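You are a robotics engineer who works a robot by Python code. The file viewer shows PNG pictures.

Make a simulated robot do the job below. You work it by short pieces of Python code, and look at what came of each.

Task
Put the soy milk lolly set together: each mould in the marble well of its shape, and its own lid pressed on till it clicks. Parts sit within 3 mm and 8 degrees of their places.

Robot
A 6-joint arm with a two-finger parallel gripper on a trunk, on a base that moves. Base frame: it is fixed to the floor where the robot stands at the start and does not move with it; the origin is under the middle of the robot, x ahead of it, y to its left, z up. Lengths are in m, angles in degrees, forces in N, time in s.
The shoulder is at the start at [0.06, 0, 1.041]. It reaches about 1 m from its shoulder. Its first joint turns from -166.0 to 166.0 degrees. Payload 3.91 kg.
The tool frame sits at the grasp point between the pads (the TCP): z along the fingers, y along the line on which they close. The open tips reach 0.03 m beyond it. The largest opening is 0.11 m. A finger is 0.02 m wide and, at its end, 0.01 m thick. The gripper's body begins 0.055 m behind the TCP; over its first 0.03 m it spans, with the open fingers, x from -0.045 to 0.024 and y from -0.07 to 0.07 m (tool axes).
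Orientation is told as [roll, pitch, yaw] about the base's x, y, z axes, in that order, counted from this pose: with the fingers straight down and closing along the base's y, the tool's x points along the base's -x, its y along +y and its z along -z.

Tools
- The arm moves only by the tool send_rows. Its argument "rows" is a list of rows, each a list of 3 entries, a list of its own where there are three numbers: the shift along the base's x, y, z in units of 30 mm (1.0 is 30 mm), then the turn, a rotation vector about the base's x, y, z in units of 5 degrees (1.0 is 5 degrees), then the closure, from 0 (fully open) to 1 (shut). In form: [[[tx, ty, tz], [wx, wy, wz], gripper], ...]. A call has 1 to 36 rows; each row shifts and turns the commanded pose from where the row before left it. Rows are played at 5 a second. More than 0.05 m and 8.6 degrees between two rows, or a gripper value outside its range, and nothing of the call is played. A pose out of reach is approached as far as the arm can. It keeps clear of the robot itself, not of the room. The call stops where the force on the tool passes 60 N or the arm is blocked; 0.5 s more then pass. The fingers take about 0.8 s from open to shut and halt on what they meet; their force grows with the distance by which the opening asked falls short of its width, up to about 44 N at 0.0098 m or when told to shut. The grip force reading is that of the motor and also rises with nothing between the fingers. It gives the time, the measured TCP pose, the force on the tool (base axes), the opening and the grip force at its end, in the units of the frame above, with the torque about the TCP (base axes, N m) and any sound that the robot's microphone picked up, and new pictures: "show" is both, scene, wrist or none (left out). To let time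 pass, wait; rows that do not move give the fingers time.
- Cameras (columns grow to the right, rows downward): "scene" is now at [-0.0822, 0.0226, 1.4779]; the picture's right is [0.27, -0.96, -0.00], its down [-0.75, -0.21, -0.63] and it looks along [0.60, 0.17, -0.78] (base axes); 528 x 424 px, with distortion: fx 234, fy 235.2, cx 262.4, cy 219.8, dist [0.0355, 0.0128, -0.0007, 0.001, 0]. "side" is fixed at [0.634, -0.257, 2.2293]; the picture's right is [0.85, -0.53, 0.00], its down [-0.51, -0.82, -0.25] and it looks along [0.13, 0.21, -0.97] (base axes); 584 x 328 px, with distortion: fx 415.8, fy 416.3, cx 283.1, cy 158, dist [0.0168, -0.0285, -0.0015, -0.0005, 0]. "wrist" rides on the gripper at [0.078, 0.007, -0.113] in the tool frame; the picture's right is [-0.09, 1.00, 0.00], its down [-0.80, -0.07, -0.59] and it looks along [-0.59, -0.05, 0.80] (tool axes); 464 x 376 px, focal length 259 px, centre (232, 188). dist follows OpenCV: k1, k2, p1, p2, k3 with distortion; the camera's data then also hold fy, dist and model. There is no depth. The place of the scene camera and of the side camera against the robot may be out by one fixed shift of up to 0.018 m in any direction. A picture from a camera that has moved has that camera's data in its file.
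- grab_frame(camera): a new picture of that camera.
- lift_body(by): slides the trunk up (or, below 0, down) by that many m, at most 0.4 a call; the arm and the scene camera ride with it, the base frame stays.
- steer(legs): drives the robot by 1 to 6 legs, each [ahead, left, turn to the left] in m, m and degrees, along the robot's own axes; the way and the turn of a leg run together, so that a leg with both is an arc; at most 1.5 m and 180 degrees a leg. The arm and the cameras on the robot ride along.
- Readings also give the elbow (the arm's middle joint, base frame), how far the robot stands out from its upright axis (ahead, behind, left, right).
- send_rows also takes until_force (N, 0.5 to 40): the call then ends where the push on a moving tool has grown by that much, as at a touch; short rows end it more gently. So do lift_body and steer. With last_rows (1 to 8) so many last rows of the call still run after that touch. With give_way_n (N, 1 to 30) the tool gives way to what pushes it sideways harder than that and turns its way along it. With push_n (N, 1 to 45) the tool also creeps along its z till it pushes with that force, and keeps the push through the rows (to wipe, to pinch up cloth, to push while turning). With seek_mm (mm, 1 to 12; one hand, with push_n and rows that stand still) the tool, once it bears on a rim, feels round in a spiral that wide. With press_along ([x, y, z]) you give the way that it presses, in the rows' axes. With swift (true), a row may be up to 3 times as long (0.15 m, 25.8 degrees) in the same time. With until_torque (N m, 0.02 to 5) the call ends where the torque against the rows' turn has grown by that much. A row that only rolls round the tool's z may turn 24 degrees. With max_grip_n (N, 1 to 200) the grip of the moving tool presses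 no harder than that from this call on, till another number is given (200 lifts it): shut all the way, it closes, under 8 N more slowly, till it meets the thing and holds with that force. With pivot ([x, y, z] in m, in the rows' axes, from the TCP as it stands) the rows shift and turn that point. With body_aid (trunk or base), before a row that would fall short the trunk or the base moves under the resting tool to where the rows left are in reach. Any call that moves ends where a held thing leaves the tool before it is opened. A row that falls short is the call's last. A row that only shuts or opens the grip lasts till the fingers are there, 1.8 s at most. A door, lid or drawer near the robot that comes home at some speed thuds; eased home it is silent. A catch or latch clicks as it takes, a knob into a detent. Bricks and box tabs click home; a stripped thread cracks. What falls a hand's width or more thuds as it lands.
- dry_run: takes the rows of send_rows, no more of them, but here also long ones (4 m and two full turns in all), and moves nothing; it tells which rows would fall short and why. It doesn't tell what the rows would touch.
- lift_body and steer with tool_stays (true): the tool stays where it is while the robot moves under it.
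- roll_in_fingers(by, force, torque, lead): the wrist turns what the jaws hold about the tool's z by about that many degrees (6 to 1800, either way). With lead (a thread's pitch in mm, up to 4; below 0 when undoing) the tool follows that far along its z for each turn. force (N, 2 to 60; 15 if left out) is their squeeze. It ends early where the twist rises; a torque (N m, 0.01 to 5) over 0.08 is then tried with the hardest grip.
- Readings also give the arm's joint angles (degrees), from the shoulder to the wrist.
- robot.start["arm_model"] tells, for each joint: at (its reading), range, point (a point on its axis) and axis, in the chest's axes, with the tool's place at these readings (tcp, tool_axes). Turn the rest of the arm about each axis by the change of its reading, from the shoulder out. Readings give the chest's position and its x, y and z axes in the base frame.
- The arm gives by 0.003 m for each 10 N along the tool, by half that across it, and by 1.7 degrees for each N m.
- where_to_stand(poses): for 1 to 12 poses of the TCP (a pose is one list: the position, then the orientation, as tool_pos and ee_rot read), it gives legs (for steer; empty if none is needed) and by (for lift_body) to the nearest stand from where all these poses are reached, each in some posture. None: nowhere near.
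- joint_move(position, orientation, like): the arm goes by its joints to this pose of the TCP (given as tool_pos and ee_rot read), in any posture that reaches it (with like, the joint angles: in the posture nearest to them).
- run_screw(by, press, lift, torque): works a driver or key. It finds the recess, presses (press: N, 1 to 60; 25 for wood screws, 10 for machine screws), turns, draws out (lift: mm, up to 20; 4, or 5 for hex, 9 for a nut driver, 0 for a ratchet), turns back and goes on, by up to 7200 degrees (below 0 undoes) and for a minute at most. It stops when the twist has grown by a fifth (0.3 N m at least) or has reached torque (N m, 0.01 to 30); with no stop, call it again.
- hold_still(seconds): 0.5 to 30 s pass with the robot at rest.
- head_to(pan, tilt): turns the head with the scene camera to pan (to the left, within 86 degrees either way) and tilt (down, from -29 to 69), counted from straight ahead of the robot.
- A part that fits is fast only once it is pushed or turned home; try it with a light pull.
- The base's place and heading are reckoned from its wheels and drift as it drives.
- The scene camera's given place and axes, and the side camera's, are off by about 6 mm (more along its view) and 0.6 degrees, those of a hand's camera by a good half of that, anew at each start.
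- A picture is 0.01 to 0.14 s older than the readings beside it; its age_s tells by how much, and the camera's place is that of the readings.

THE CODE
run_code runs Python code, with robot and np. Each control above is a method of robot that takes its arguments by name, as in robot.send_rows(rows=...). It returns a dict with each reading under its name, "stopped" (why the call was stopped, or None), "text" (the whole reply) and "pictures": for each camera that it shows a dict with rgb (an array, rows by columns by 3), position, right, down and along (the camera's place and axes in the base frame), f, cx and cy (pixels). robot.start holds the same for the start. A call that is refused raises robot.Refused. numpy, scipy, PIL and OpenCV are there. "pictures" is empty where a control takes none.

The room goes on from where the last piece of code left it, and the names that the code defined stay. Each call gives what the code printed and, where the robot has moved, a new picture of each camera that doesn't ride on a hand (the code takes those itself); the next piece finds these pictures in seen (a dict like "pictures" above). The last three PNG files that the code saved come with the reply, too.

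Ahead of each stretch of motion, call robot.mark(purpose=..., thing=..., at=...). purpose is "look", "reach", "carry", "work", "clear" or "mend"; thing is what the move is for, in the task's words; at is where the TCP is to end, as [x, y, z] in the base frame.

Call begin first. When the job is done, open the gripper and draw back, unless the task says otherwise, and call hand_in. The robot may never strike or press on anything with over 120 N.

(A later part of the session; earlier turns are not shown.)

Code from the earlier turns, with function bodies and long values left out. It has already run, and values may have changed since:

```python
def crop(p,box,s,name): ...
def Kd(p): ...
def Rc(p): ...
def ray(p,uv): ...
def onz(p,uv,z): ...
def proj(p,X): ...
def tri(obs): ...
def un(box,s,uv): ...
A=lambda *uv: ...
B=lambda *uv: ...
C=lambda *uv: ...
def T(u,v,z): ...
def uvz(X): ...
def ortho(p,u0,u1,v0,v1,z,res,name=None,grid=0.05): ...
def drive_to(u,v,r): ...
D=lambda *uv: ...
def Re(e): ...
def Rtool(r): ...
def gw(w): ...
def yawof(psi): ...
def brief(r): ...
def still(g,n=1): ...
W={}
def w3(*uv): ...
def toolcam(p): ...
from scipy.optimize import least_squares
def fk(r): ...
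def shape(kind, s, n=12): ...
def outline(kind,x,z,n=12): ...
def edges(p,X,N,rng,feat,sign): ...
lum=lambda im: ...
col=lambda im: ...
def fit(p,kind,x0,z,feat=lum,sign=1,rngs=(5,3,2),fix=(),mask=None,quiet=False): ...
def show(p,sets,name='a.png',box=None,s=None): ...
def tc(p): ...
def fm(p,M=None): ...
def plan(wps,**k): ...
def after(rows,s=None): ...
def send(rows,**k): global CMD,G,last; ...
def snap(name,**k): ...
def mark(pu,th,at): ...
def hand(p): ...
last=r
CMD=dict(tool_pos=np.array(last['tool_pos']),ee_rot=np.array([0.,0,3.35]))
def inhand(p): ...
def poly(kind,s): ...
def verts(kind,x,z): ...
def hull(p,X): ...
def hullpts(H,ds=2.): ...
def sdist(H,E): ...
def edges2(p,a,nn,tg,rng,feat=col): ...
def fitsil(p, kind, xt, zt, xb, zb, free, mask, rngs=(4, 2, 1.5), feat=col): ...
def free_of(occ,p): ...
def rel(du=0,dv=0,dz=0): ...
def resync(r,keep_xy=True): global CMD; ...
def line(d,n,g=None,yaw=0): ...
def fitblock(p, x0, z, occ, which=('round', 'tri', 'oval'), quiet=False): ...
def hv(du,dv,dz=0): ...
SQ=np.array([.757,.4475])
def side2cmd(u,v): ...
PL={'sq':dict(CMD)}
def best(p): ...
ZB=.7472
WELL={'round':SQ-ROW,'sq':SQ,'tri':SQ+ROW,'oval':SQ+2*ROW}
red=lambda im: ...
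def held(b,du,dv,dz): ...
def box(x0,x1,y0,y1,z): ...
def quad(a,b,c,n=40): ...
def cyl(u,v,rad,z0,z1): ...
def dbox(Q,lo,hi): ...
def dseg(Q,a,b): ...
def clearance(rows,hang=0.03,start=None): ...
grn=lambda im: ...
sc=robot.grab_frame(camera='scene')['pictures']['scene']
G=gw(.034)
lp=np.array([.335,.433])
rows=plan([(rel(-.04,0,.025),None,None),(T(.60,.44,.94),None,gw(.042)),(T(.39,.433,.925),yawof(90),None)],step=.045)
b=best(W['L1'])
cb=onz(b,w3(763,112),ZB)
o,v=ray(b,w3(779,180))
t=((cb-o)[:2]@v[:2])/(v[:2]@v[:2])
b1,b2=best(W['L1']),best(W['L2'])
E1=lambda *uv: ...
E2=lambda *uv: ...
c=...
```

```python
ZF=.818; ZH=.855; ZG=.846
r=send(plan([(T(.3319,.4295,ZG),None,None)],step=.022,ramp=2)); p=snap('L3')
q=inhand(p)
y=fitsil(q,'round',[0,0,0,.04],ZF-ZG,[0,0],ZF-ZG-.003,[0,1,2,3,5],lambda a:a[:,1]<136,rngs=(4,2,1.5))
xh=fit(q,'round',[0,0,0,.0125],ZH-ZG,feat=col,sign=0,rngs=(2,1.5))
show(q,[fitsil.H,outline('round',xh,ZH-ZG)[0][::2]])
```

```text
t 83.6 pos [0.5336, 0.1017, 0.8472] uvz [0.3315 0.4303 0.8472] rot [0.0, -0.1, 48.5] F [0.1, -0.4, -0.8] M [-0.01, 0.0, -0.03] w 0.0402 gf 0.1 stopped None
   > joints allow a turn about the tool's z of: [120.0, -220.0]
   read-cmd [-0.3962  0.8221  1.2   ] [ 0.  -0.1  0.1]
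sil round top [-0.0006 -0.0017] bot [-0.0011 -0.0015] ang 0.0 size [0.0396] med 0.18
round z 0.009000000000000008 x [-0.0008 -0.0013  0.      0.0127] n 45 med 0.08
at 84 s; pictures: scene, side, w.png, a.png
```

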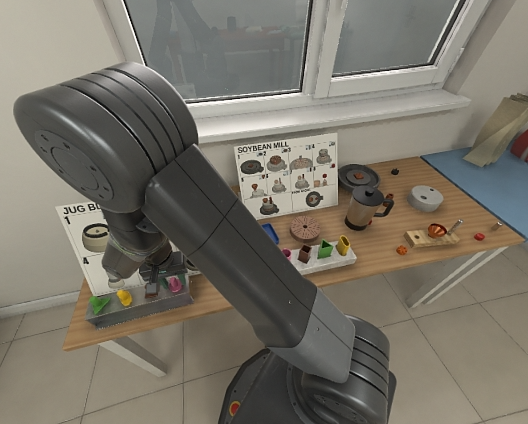

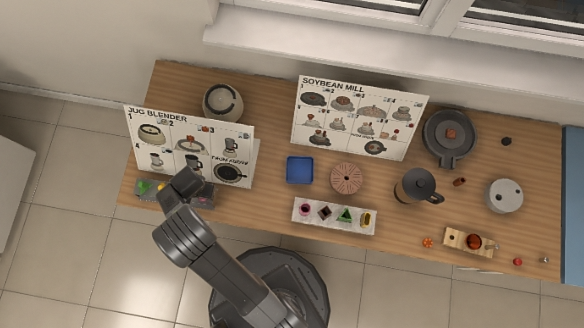

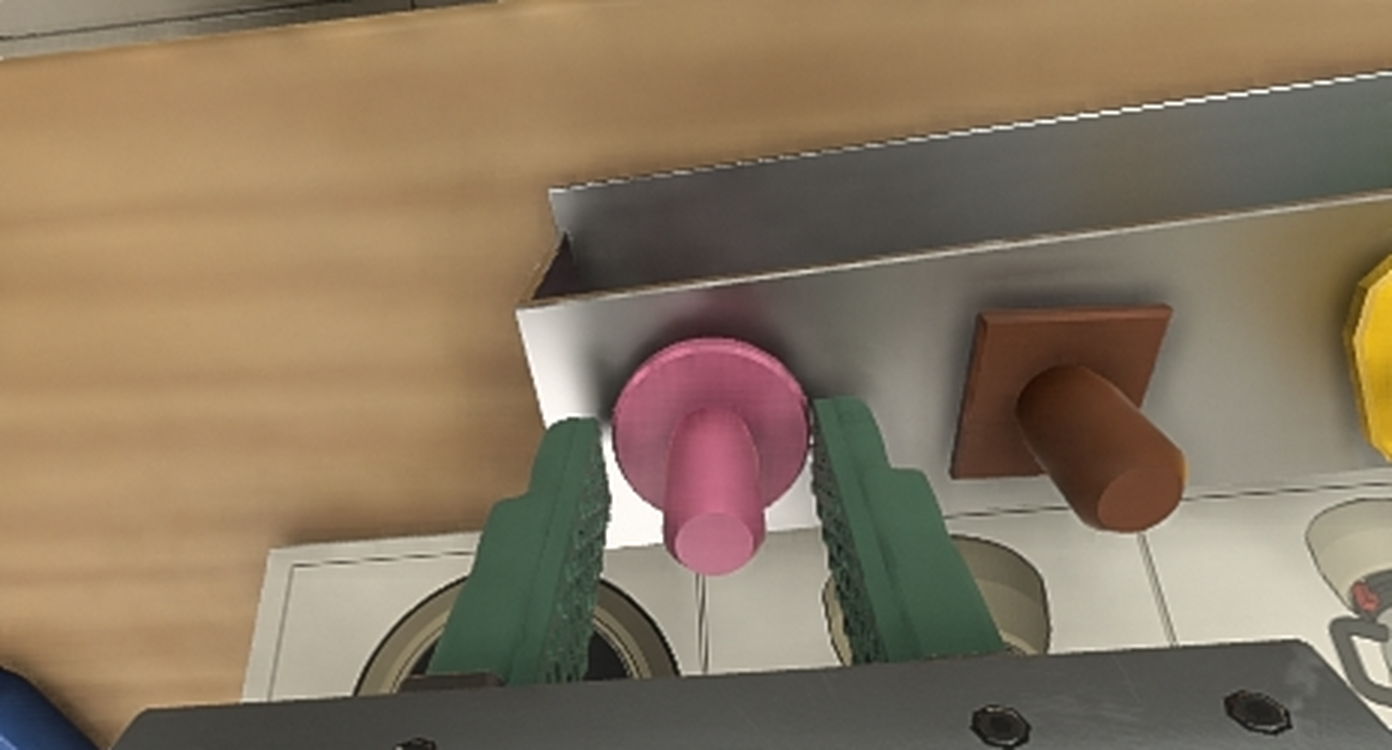

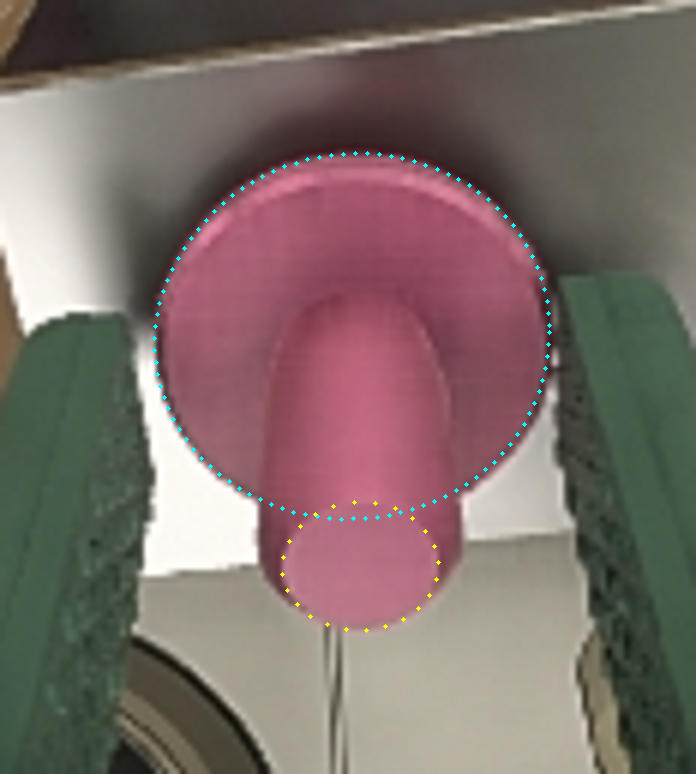

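```python
r=send(still(1.0),max_grip_n=42); p=snap('L4',fn=None)
assert .012<r['gripper_width']<.022
mark('carry','round lid',T(*WELL['round'],.875))
r=send(plan([(rel(0,0,.085),None,None)],step=.025)); p=snap('L5')
sc=robot.grab_frame(camera='scene')['pictures']['scene']; S4=sc
crop(sc,(130,240,205,310),12,'a.png')
```

```text
t 84.3 pos [0.5333, 0.1013, 0.8471] uvz [0.3315 0.4298 0.8471] rot [-0.1, -0.1, 48.5] F [-0.2, 0.1, 0.2] M [0.02, 0.0, -0.03] w 0.0165 gf 44.1 stopped None
   > mean force: [0.38, 0.06, 0.21]
   > joints allow a turn about the tool's z of: [120.0, -220.0]
   read-cmd [-0.355   0.3238  1.1   ] [-0.1 -0.1  0.1]
t 85.9 pos [0.5325, 0.1018, 0.9334] uvz [0.3306 0.4297 0.9334] rot [-0.1, -0.1, 48.5] F [0.1, 0.5, 0.2] M [-0.02, -0.02, 0.0] w 0.0165 gf 44.5 stopped None
   > joints allow a turn about the tool's z of: [120.0, -220.0]
   read-cmd [-1.2852  0.1666  2.4   ] [-0.1 -0.1  0.1]
at 86 s; pictures: scene, side, w.png, a.png
```

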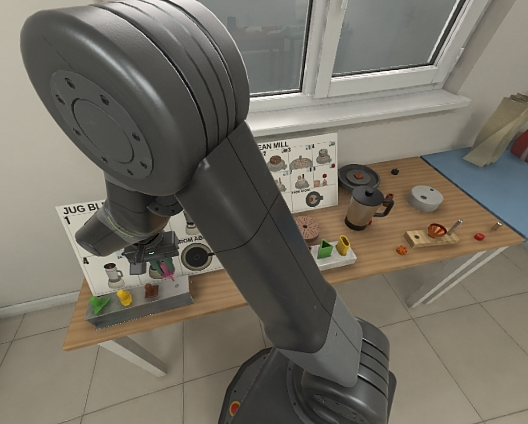

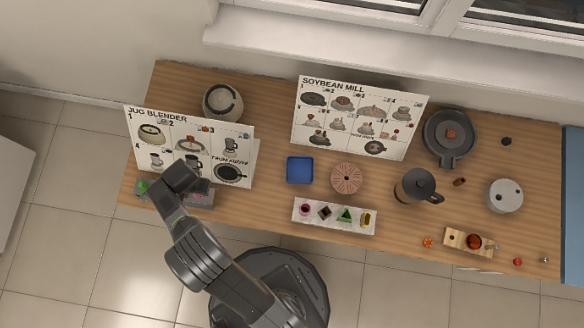

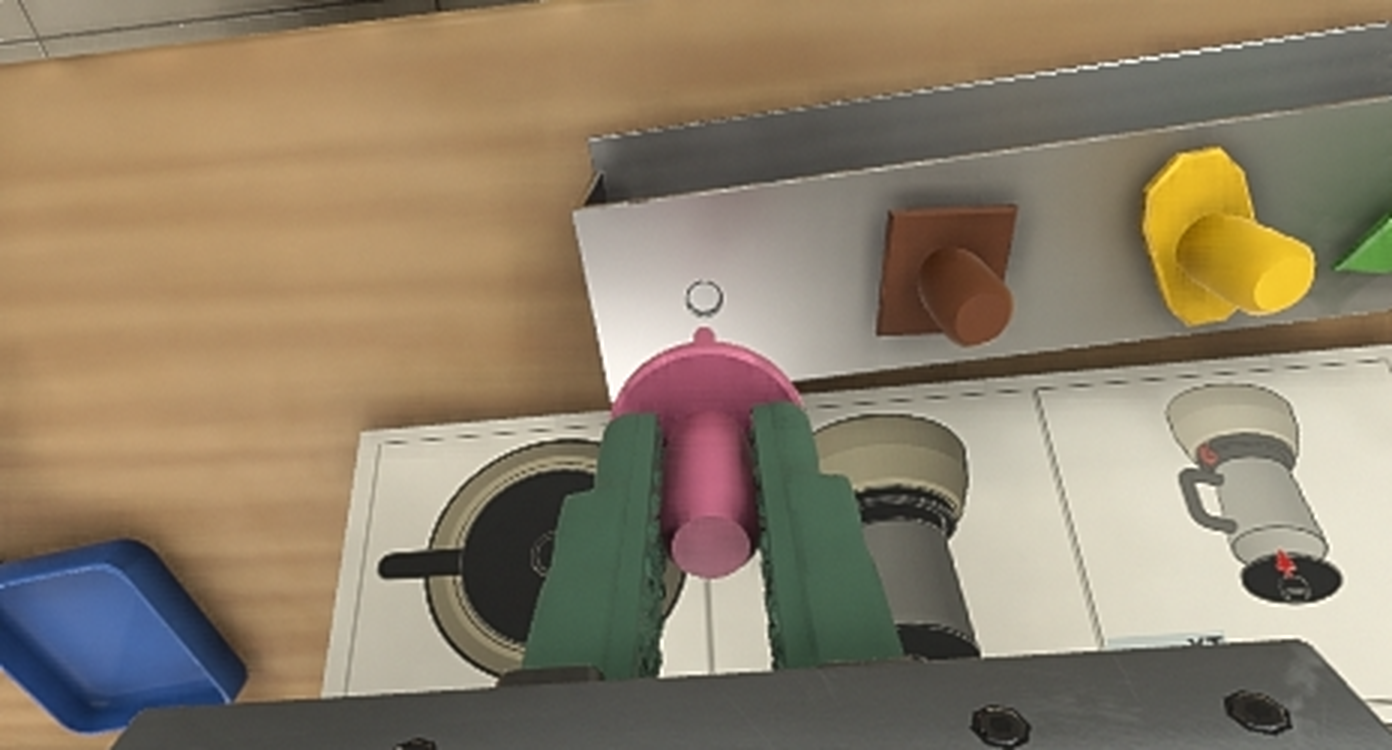

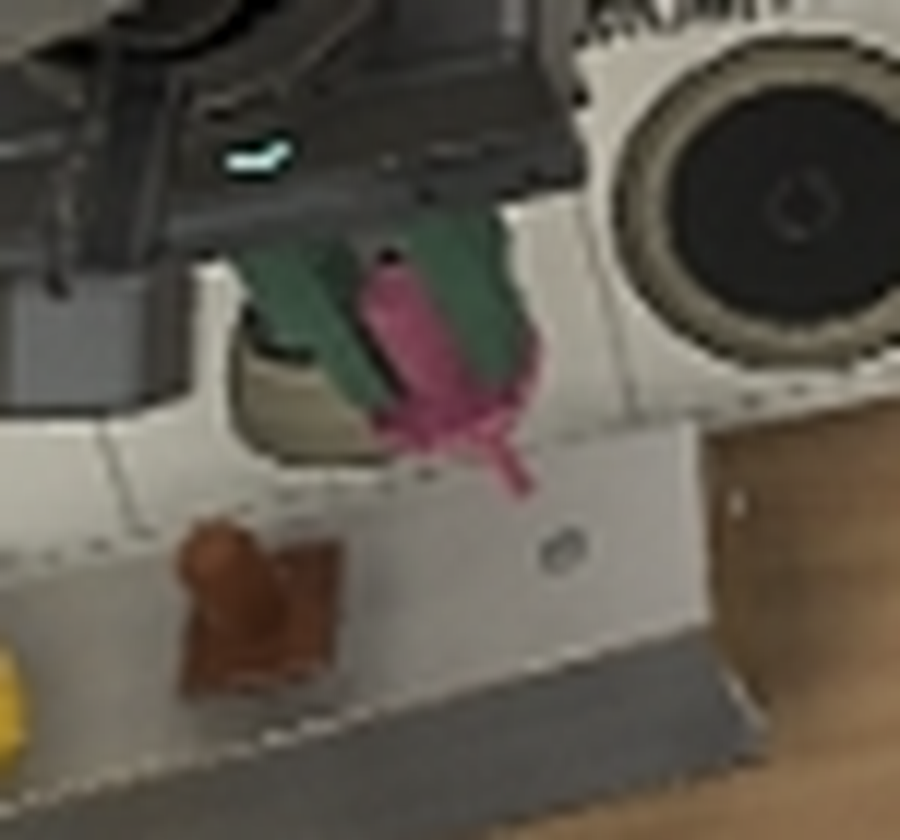

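```python
chroma=lambda im:np.dstack([im[...,0]-im[...,1],im[...,1]-im[...,2]])
def notin(p,Xs,m=2):
    H=hull(p,Xs); return lambda a:(sdist(H,a)>m)&(a[:,0]<460)
for k in('L1','L2','L3','L4','L5'):
    bb=best(W[k]); print(k,uvz(bb['hand']))
    for z in(.814,.818):
        hd=np.r_[verts('round',[.264,.4265,0,.019],z),verts('round',[.264,.4265,0,.019],z+.037)]
        y=fitsil(bb,'sq',[.264,.4265,88,.0335],z,[.264,.4265],z-.003,[0,1,2,3,4,5],notin(bb,hd),rngs=(5,2,1.5),feat=chroma)
    for z in (.851,.855):
        c={'L1':(1247,289),'L2':(1024,383),'L3':(1137,499),'L4':(1137,499),'L5':(981,315)}[k]; print('    top',uvz(onz(bb,w3(*c),z)))
crop(W['L5'],(195,90,280,200),9,'a.png')
```

```text
L1 [0.3907 0.4333 0.9252]
sil sq top [0.2614 0.4275] bot [0.2588 0.4279] ang 87.46 size [0.0351] med 0.09
sil sq top [0.2632 0.4262] bot [0.262  0.4269] ang 87.32 size [0.0349] med 0.09
    top [0.2609 0.4274 0.851 ]
    top [0.2636 0.4259 0.855 ]
L2 [0.3304 0.4291 0.8937]
sil sq top [0.2629 0.428 ] bot [0.2616 0.4285] ang 87.11 size [0.0354] med 0.11
sil sq top [0.2638 0.4269] bot [0.2639 0.4265] ang 87.11 size [0.0338] med 0.11
    top [0.2626 0.4278 0.851 ]
    top [0.2642 0.4259 0.855 ]
L3 [0.3323 0.4298 0.8466]
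sil sq top [0.2615 0.4284] bot [0.2613 0.4278] ang 86.78 size [0.0348] med 0.13
sil sq top [0.2634 0.4264] bot [0.2631 0.4259] ang 86.77 size [0.0339] med 0.12
    top [0.2619 0.4286 0.851 ]
    top [0.2643 0.4259 0.855 ]
L4 [0.3323 0.4297 0.8465]
sil sq top [0.2618 0.4276] bot [0.2609 0.4301] ang 86.84 size [0.0357] med 0.1
sil sq top [0.2637 0.4263] bot [0.2621 0.4267] ang 86.8 size [0.0346] med 0.1
    top [0.262  0.4284 0.851 ]
    top [0.2644 0.4257 0.855 ]
L5 [0.3321 0.4296 0.9321]
sil sq top [0.2623 0.4272] bot [0.2616 0.4289] ang 86.67 size [0.0352] med 0.09
sil sq top [0.263 0.427] bot [0.2633 0.4261] ang 86.68 size [0.0336] med 0.09
    top [0.2624 0.427  0.851 ]
    top [0.2637 0.4255 0.855 ]
at 86 s; pictures: a.png
```

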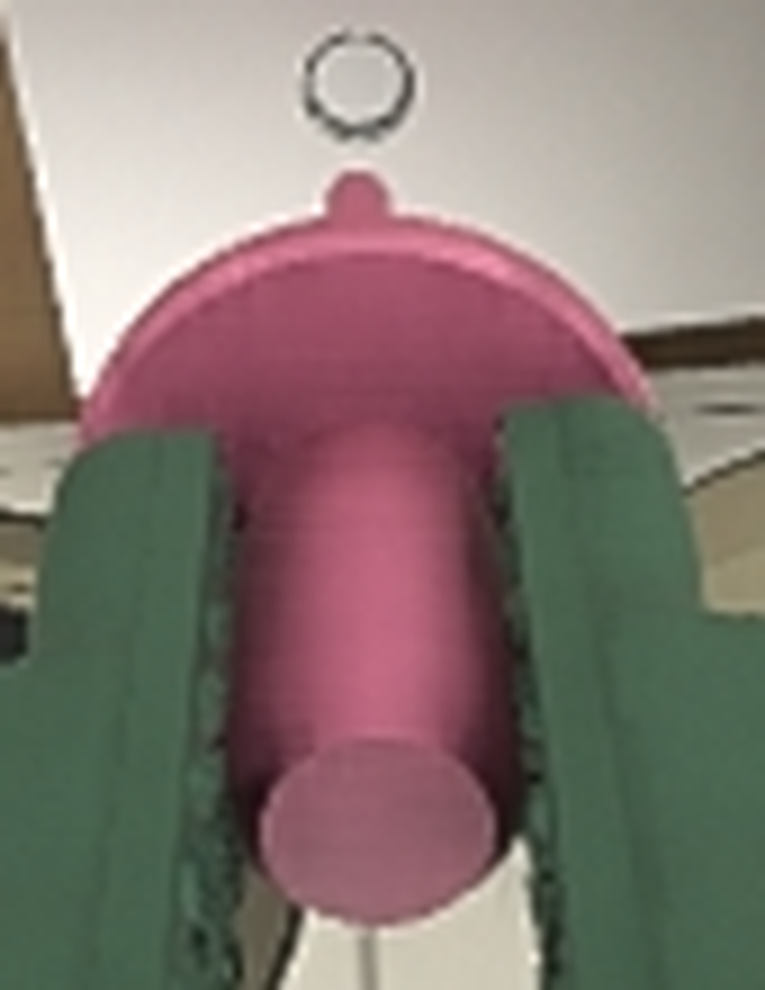

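```python
ZH=.8542
def fitflange(p,kind,x0,z,mask,free,rngs=(4,2,1.5),th=.003,feat=chroma):
    x=np.array(x0,float); free=list(free); X=lambda x:np.r_[verts(kind,x,z-.0007),verts(kind,x,z-th)]
    for rng in rngs:
        a,nn,tg=hullpts(hull(p,X(x))); E,st=edges2(p,a,nn,tg,rng,feat); ok=mask(a); ok&=st>.2*np.median(st[ok]); E=E[ok]
        def f(v):
            xx=x.copy(); xx[free]=v; return sdist(hull(p,X(xx)),E)
        s=least_squares(f,x[free],loss='cauchy',f_scale=.4,x_scale=[1 if i==2 else 1e-3 for i in free]); x[free]=s.x
    fitflange.E=E; fitflange.H=hullpts(hull(p,X(x)))[0]
    print('flange',kind,x,'n',len(E),'med',round(float(np.median(abs(s.fun))),2)); return x
q=inhand(W['L3']); fitflange(q,'round',[0,0,0,.04],-.0285,lambda a:a[:,1]<160,[0,1,3]); fit(q,'round',[0,0,0,.0127],.0077,feat=col,sign=0,rngs=(2,1.5))
q=inhand(W['L5']); xf=fitflange(q,'round',[0,0,0,.0397],-.0285,lambda a:a[:,1]<132,[0,1]); xh=fit(q,'round',[0,0,0,.0127],.0077,feat=col,sign=0,rngs=(2,1.5))
for z in(-.08,-.085,-.09): print('stick',uvz(onz(q,un((195,90),9,(358,201)),z)))
print('hole',uvz(onz(best(W['L5']),un((195,90),9,(358,85)),.807)))
for k in ('p6','g4','g6'): fit(best(W[k]),'round',[*WELL['round'],0,.0303],.8405,rngs=(3,2,1.5),mask=lambda X,N,E:E[:,1]<213)
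w=np.array([.6873,.4476])
rows=plan([(T(.40,.432,.952),None,None),(T(w[0]-.03,w[1],.955),None,None),(T(*w,.945),None,None)],step=.045); clearance(rows,hang=.09)
r=send(rows); p=snap('L6')
```

```text
flange round [-0.001  -0.0011  0.      0.04  ] n 68 med 0.18
round z 0.0077 x [-0.0008 -0.0004  0.      0.0129] n 44 med 0.07
flange round [-0.0002 -0.0006  0.      0.0397] n 36 med 0.11
round z 0.0077 x [-0.0002  0.0002  0.      0.0129] n 44 med 0.1
stick [-0.0001 -0.0036 -0.08  ]
stick [-0.     -0.0018 -0.085 ]
stick [ 0.0001  0.     -0.09  ]
hole [0.3322 0.4307 0.807 ]
round z 0.8405 x [0.6871 0.4469 0.     0.0305] n 48 med 0.09
round z 0.8405 x [0.6871 0.448  0.     0.0306] n 38 med 0.09
round z 0.8405 x [0.6881 0.4473 0.     0.0306] n 34 med 0.1
{}
t 88.6 pos [0.8117, -0.1194, 0.9443] uvz [0.6863 0.4496 0.9443] rot [0.0, -0.2, 48.6] F [0.2, -0.2, 0.1] M [-0.03, 0.03, -0.01] w 0.0165 gf 44.4 stopped None
   > joints allow a turn about the tool's z of: [160.0, -180.0]
   read-cmd [-1.0395  2.0218 -0.7   ] [ 0.  -0.2  0.2]
at 89 s; pictures: scene, side, w.png
```

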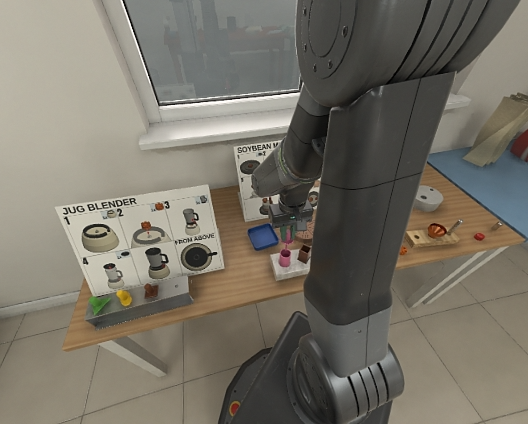

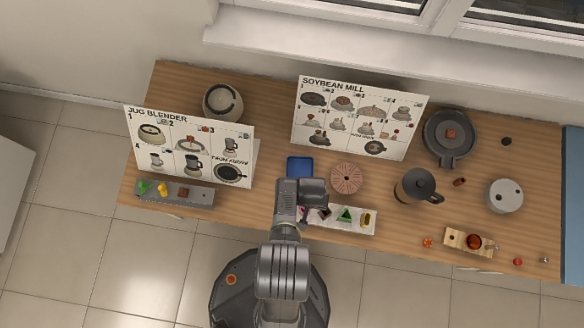

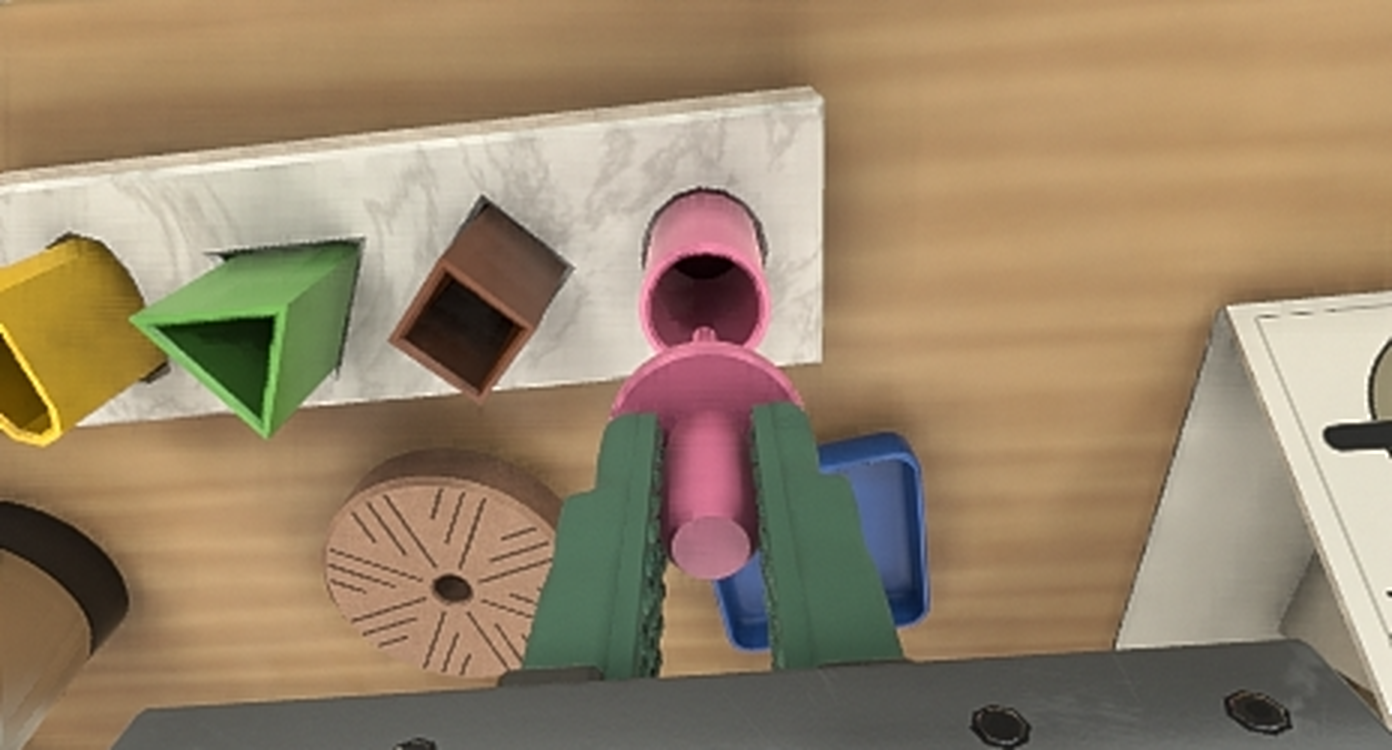

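```python
ZM=.8405
b=best(p)
xm=fit(b,'round',[*w,0,.0305],ZM,rngs=(3,2,1.5),mask=lambda X,N,E:E[:,1]<108)
xs=fit(b,'sq',[*SQ,45.3,.0247],ZM,rngs=(2,1.5,1.5)); xt=fit(b,'tri',[.8272,.4487,90,.0208],ZM,rngs=(2,1.5,1.5))
fl=held(b,-.0002,-.0003,-.035); print(fl,b['e'])
d=xm[:2]-fl[:2]; print(d)
assert np.hypot(*d)<.004
r=send(plan([(rel(d[0]*.7,d[1]*.7,-.058),None,None)],step=.02,ramp=2)); p=snap('L7')
b=best(p); xs=fit(b,'sq',[*SQ,45.3,.0247],ZM,rngs=(2,1.5,1.5))
print(held(b,-.0002,-.0003,-.035),b['e'])
show(b,[outline('round',xm,ZM)[0],outline('round',[*xm[:3],.0366],ZM)[0],outline('sq',xs,ZM)[0]])
```

```text
round z 0.8405 x [0.6869 0.4473 0.     0.0312] n 28 med 0.12
sq z 0.8405 x [ 0.7563  0.4479 45.3553  0.0248] n 48 med 0.1
tri z 0.8405 x [ 0.8253  0.4485 90.0786  0.0209] n 36 med 0.1
[0.687  0.4488 0.9103] [-0.0527 -0.2047 48.5795]
[-0.0001 -0.0015]
t 90.3 pos [0.81, -0.1217, 0.8883] uvz [0.6865 0.4468 0.8883] rot [-0.1, -0.1, 48.5] F [0.0, 0.1, -0.2] M [0.04, -0.01, 0.02] w 0.0165 gf 44.6 stopped None
   > joints allow a turn about the tool's z of: [160.0, -180.0]
   read-cmd [-0.7114  0.222   1.3   ] [-0.1 -0.1  0.1]
sq z 0.8405 x [ 0.7565  0.448  45.3082  0.0248] n 48 med 0.12
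[0.6871 0.447  0.8528] [-0.1115 -0.0851 48.5238]
at 90 s; pictures: scene, side, w.png, a.png
```

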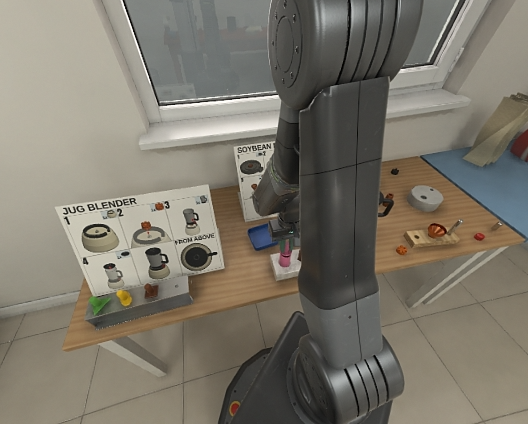

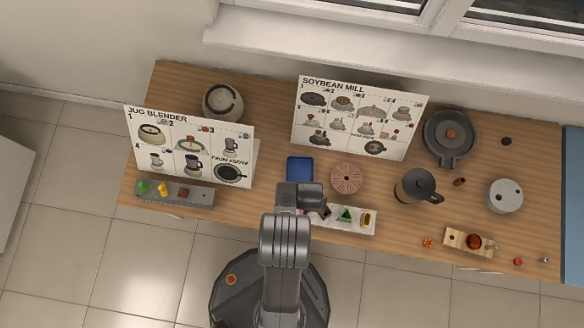

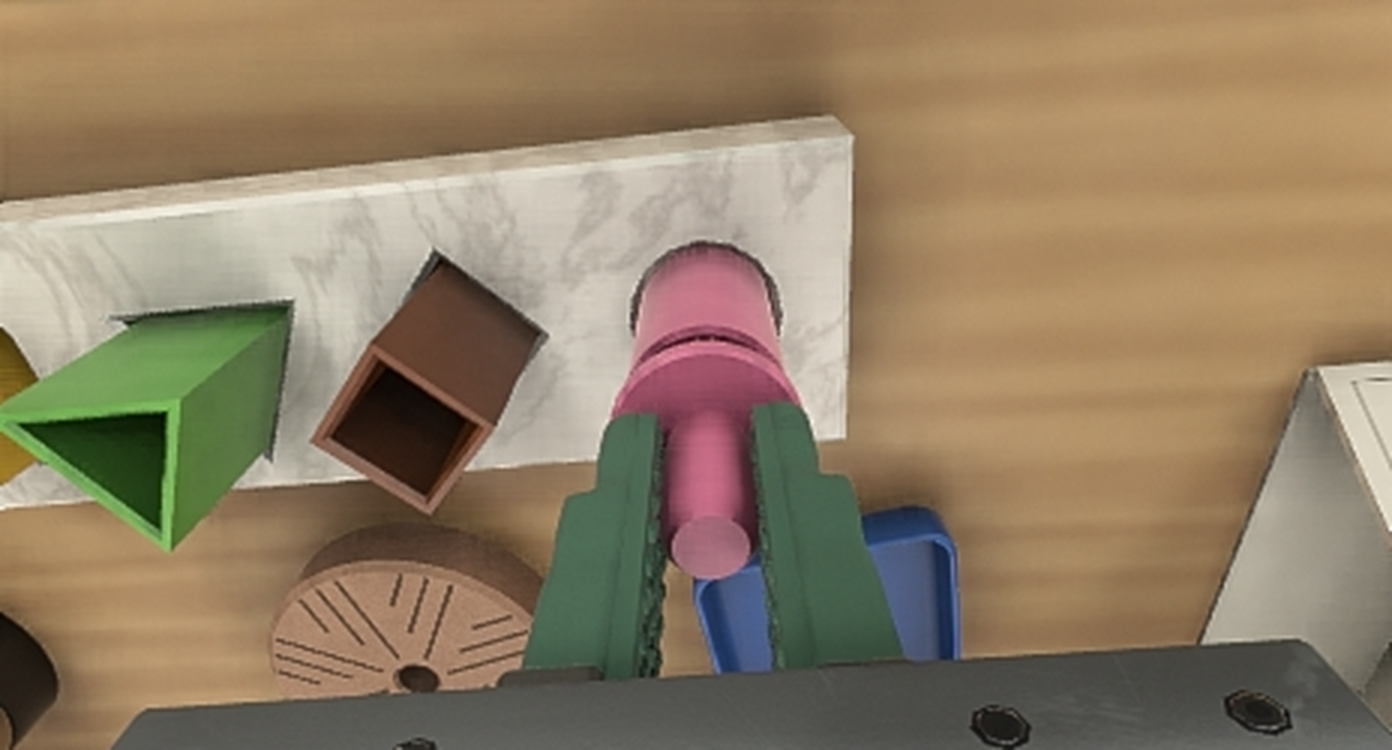

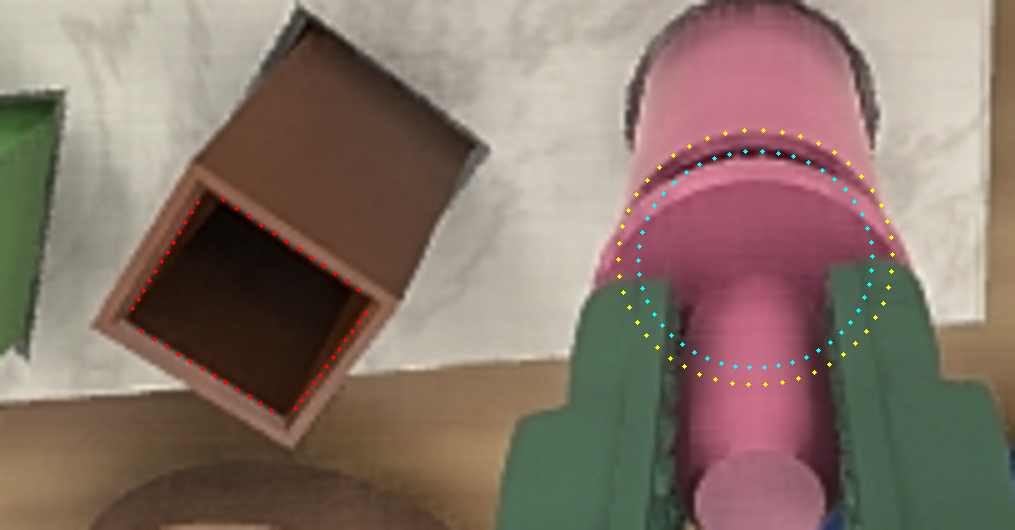

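```python
mark('work','round lid',rel(0,0,-.015))
r=send(line(T(0,.0002,-.008),2)+line(T(0,0,-.018),9),until_force=25); p=snap('L8'); print(r['text'])
```

```text
t 93.0 pos [0.8105, -0.1201, 0.8749] uvz [0.6858 0.4483 0.8749] rot [-0.1, 0.0, 48.5] F [0.0, -1.6, 4.5] M [-0.06, 0.02, 0.01] w 0.0165 gf 43.6 stopped stopped in row 11: the force on the tool changed by as much as was asked; the commanded pose now lies on the row's line, as far along as the tool got
   > joints allow a turn about the tool's z of: [160.0, -180.0]
   > heard: snap
   > stopped in row 11: the force on the tool changed by as much as was asked; the commanded pose now lies on the row's line, as far along as the tool got
   read-cmd [-1.3998  1.5505 13.9   ] [-0.1  0.   0.1]
time: 93.0
tool_pos: [0.8105, -0.1201, 0.8749]
ee_rot: [-0.1, 0.0, 48.5]
ft_force: [0.0, -1.6, 4.5]
wrist_torque: [-0.06, 0.02, 0.01]
gripper_width: 0.0165
gripper_force: 43.6
joint angles: [-55.1, 36.0, 0.0, 114.5, -0.2, 29.5, 7.2]
elbow: [0.6789, -0.1946, 1.4198]
joints allow a turn about the tool's z of: [160.0, -180.0]
trunk travel left (down, up): [-0.456, 0.084]
robot x, y, heading: [0.5006, -0.3691, 0.4]
stands out: [0.369, 0.28, 0.345, 0.28]
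chest position: [0.5008, -0.3685, 1.0409]
chest axes: [[1.0, 0.0076, -0.0002], [-0.0076, 1.0, -0.0008], [0.0002, 0.0008, 1.0]]
head pan, tilt: [35.1, 48.0]
heard: snap
stopped in row 11: the force on the tool changed by as much as was asked; the commanded pose now lies on the row's line, as far along as the tool got
at 93 s; pictures: scene, side, w.png
```

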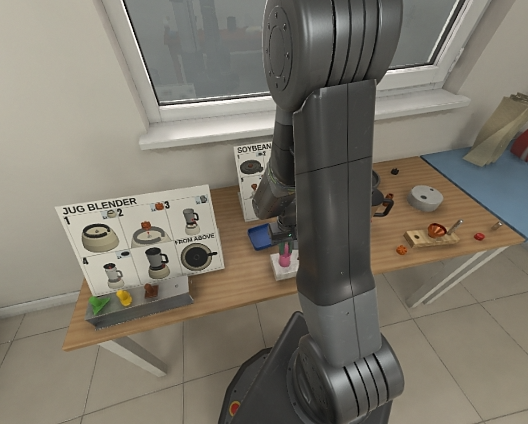

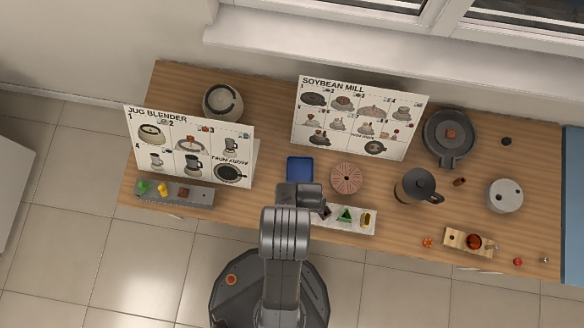

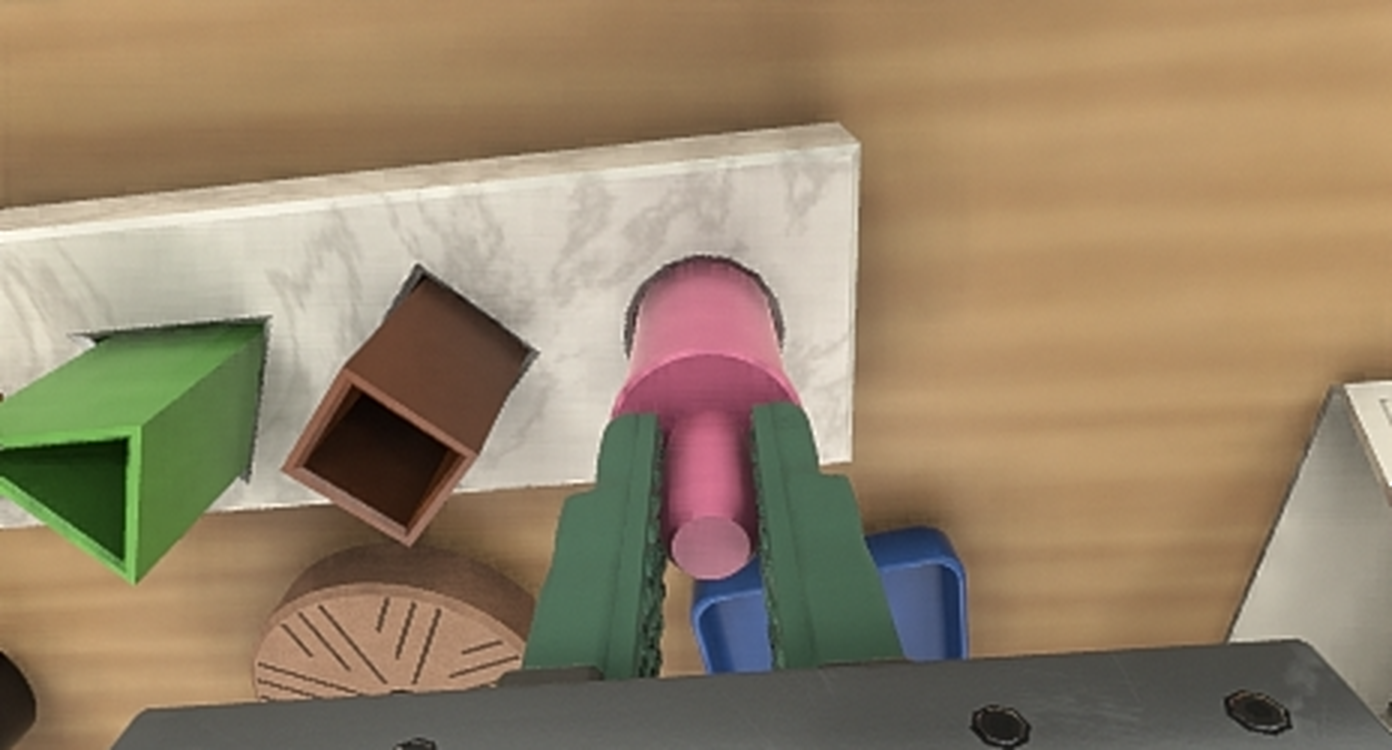

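```python
resync(last); zseat=CMD['tool_pos'][2]
mark('work','round lid',rel(0,0,0))
r=send(line(T(0,0,.009),3),until_force=8); p=snap('L9')
im=np.hstack([W[k]['rgb'][70:150,190:280] for k in('L7','L8','L9')]); crop(im,(0,0,270,80),5,'a.png')
```

```text
t 94.0 pos [0.8096, -0.1214, 0.8829] uvz [0.686  0.4467 0.8829] rot [0.0, 0.0, 48.5] F [-0.2, -0.5, -0.3] M [0.02, 0.01, 0.02] w 0.0165 gf 43.4 stopped None
   > joints allow a turn about the tool's z of: [160.0, -180.0]
   read-cmd [-1.2097 -0.0192 -0.9743] [0.  0.  0.1]
at 94 s; pictures: scene, side, w.png, a.png
```

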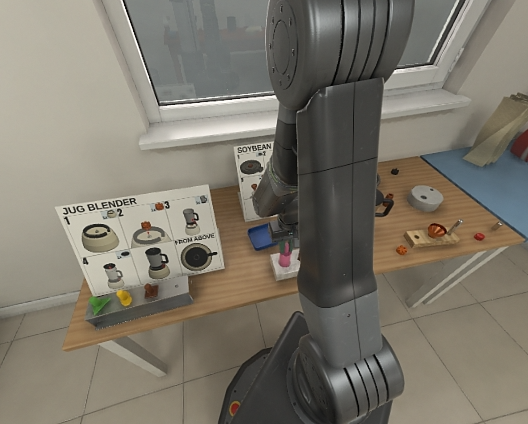

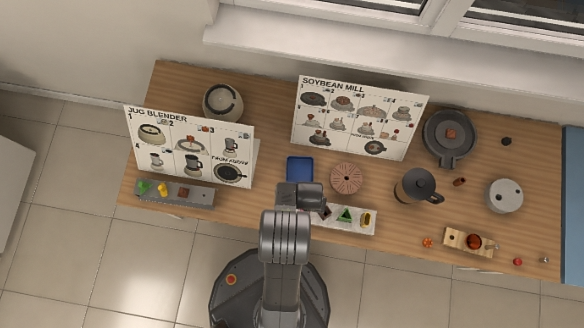

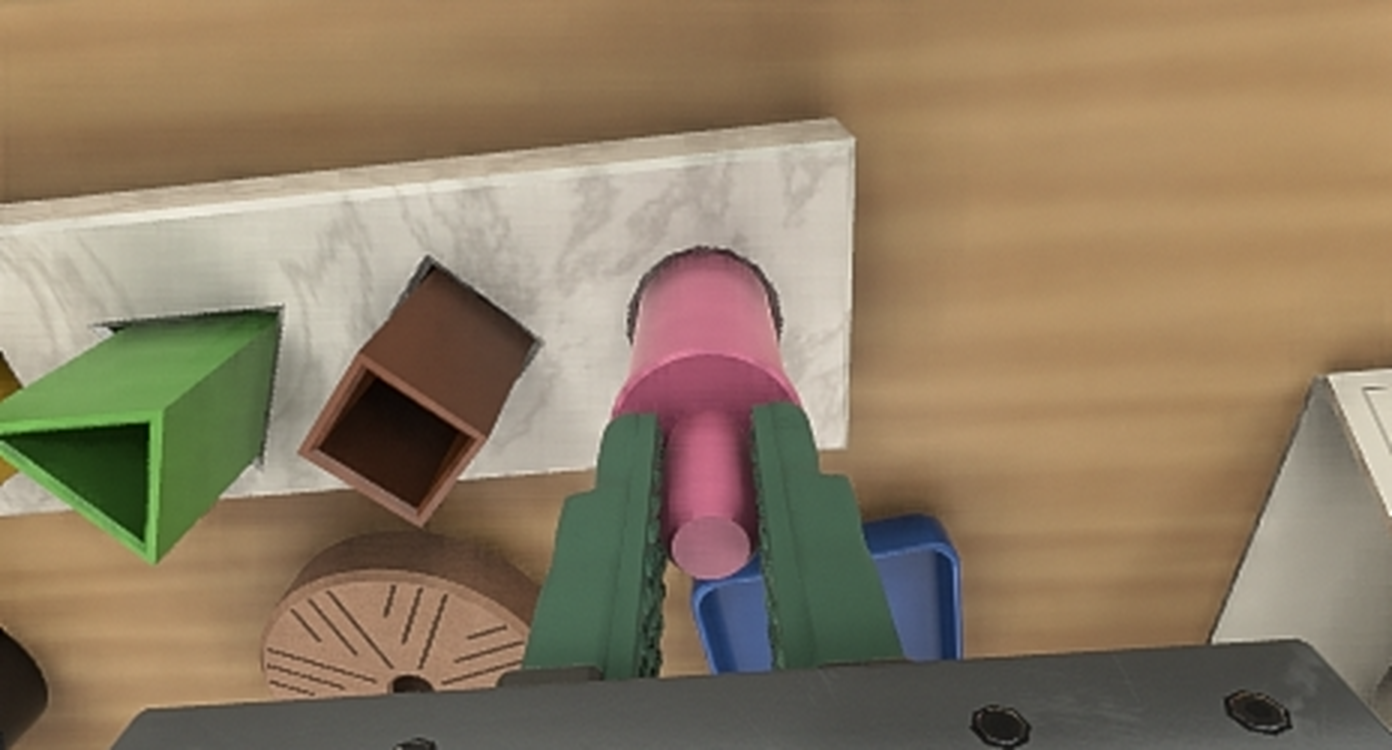

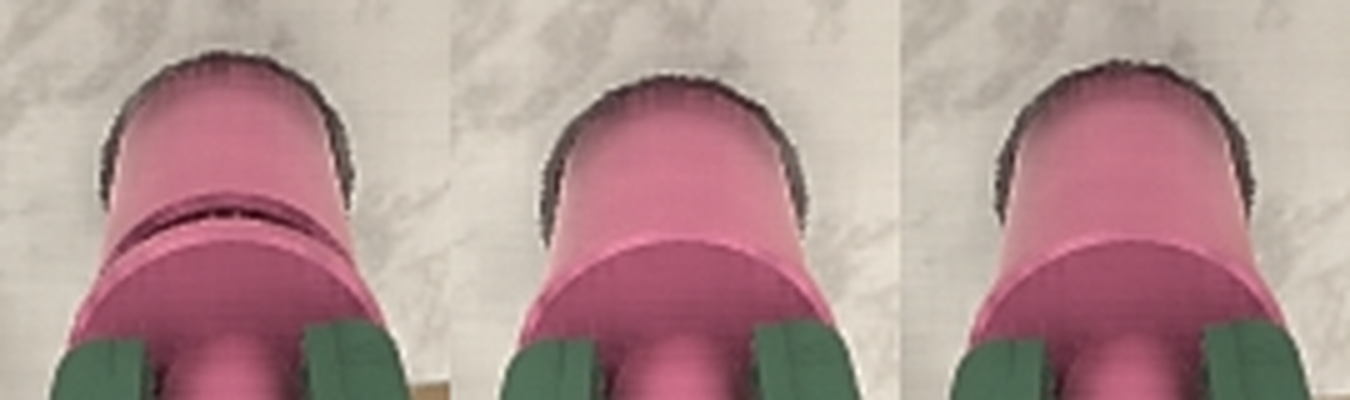

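```python
def setback_release(thing,nm):
    global G
    r=send(line(T(0,0,-.014),5),until_force=5); resync(r)
    assert r['stopped'] and abs(CMD['tool_pos'][2]-zseat)<.0025
    mark('clear',thing,rel(0,0,.047)); G=gw(.034)
    r=send(still(G)+plan([(rel(0,0,.047),None,None)],step=.035,ramp=2)); return snap(nm,fn='a.png')
setback_release('round lid','L10')
lb=np.array([.2633,.4263]); mark('reach','square lid',T(*lb,ZG))
rows=plan([(rel(-.04,0,.015),None,None),(T(lb[0]+.05,lb[1],.92),yawof(108),gw(.04)),(T(*lb,.893),yawof(110),None)],step=.045); clearance(rows+line(T(0,0,-.047),2))
r=send(rows); p=snap('M1')
b=best(p)
def handle(c,z): return np.r_[verts('round',[*c[:2],0,.019],z),verts('round',[*c[:2],0,.019],z+.037)]
xh=fit(b,'round',[*lb,0,.0129],ZH,feat=col,sign=0,rngs=(2,1.5))
xf=fitflange(b,'sq',[*lb,87,.034],ZF,notin(b,handle(lb,ZF)),[0,1,2,3])
show(b,[fitflange.H,outline('round',xh,ZH)[0][::2]],'b.png')
```

```text
t 95.5 pos [0.8097, -0.1209, 0.8743] uvz [0.6858 0.4472 0.8743] rot [-0.1, 0.0, 48.5] F [-0.3, -0.9, 0.2] M [-0.03, 0.03, 0.01] w 0.0165 gf 44.0 stopped stopped in row 5: the force on the tool changed by as much as was asked; the commanded pose now lies on the row's line, as far along as the tool got
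   > joints allow a turn about the tool's z of: [160.0, -180.0]
   > stopped in row 5: the force on the tool changed by as much as was asked; the commanded pose now lies on the row's line, as far along as the tool got
   read-cmd [-1.4669  0.4211  4.4257] [-0.1  0.   0.1]
t 96.9 pos [0.8092, -0.1207, 0.9227] uvz [0.6853 0.447  0.9227] rot [-0.1, 0.1, 48.5] F [-0.3, -0.9, 0.2] M [-0.01, 0.01, 0.02] w 0.0338 gf 0.1 stopped None
   > joints allow a turn about the tool's z of: [160.0, -180.0]
   read-cmd [-1.9736  0.2387  1.2326] [-0.1  0.1  0.1]
{('cardJ', 'fing'): (0.058, 14)}
t 100.4 pos [0.4805, 0.1454, 0.8935] uvz [0.2628 0.4277 0.8935] rot [-0.1, -0.2, 68.4] F [-0.3, 0.0, -0.5] M [0.0, -0.01, -0.02] w 0.0398 gf 0.1 stopped None
   > joints allow a turn about the tool's z of: [130.0, -210.0]
   read-cmd [-0.5179  1.4464  0.5   ] [-0.1 -0.2  0. ]
round z 0.8542 x [0.2633 0.4271 0.     0.0137] n 41 med 0.39
flange sq [ 0.2633  0.4263 87.3613  0.0344] n 71 med 0.11
at 100 s; pictures: scene, side, a.png, w.png, b.png
```

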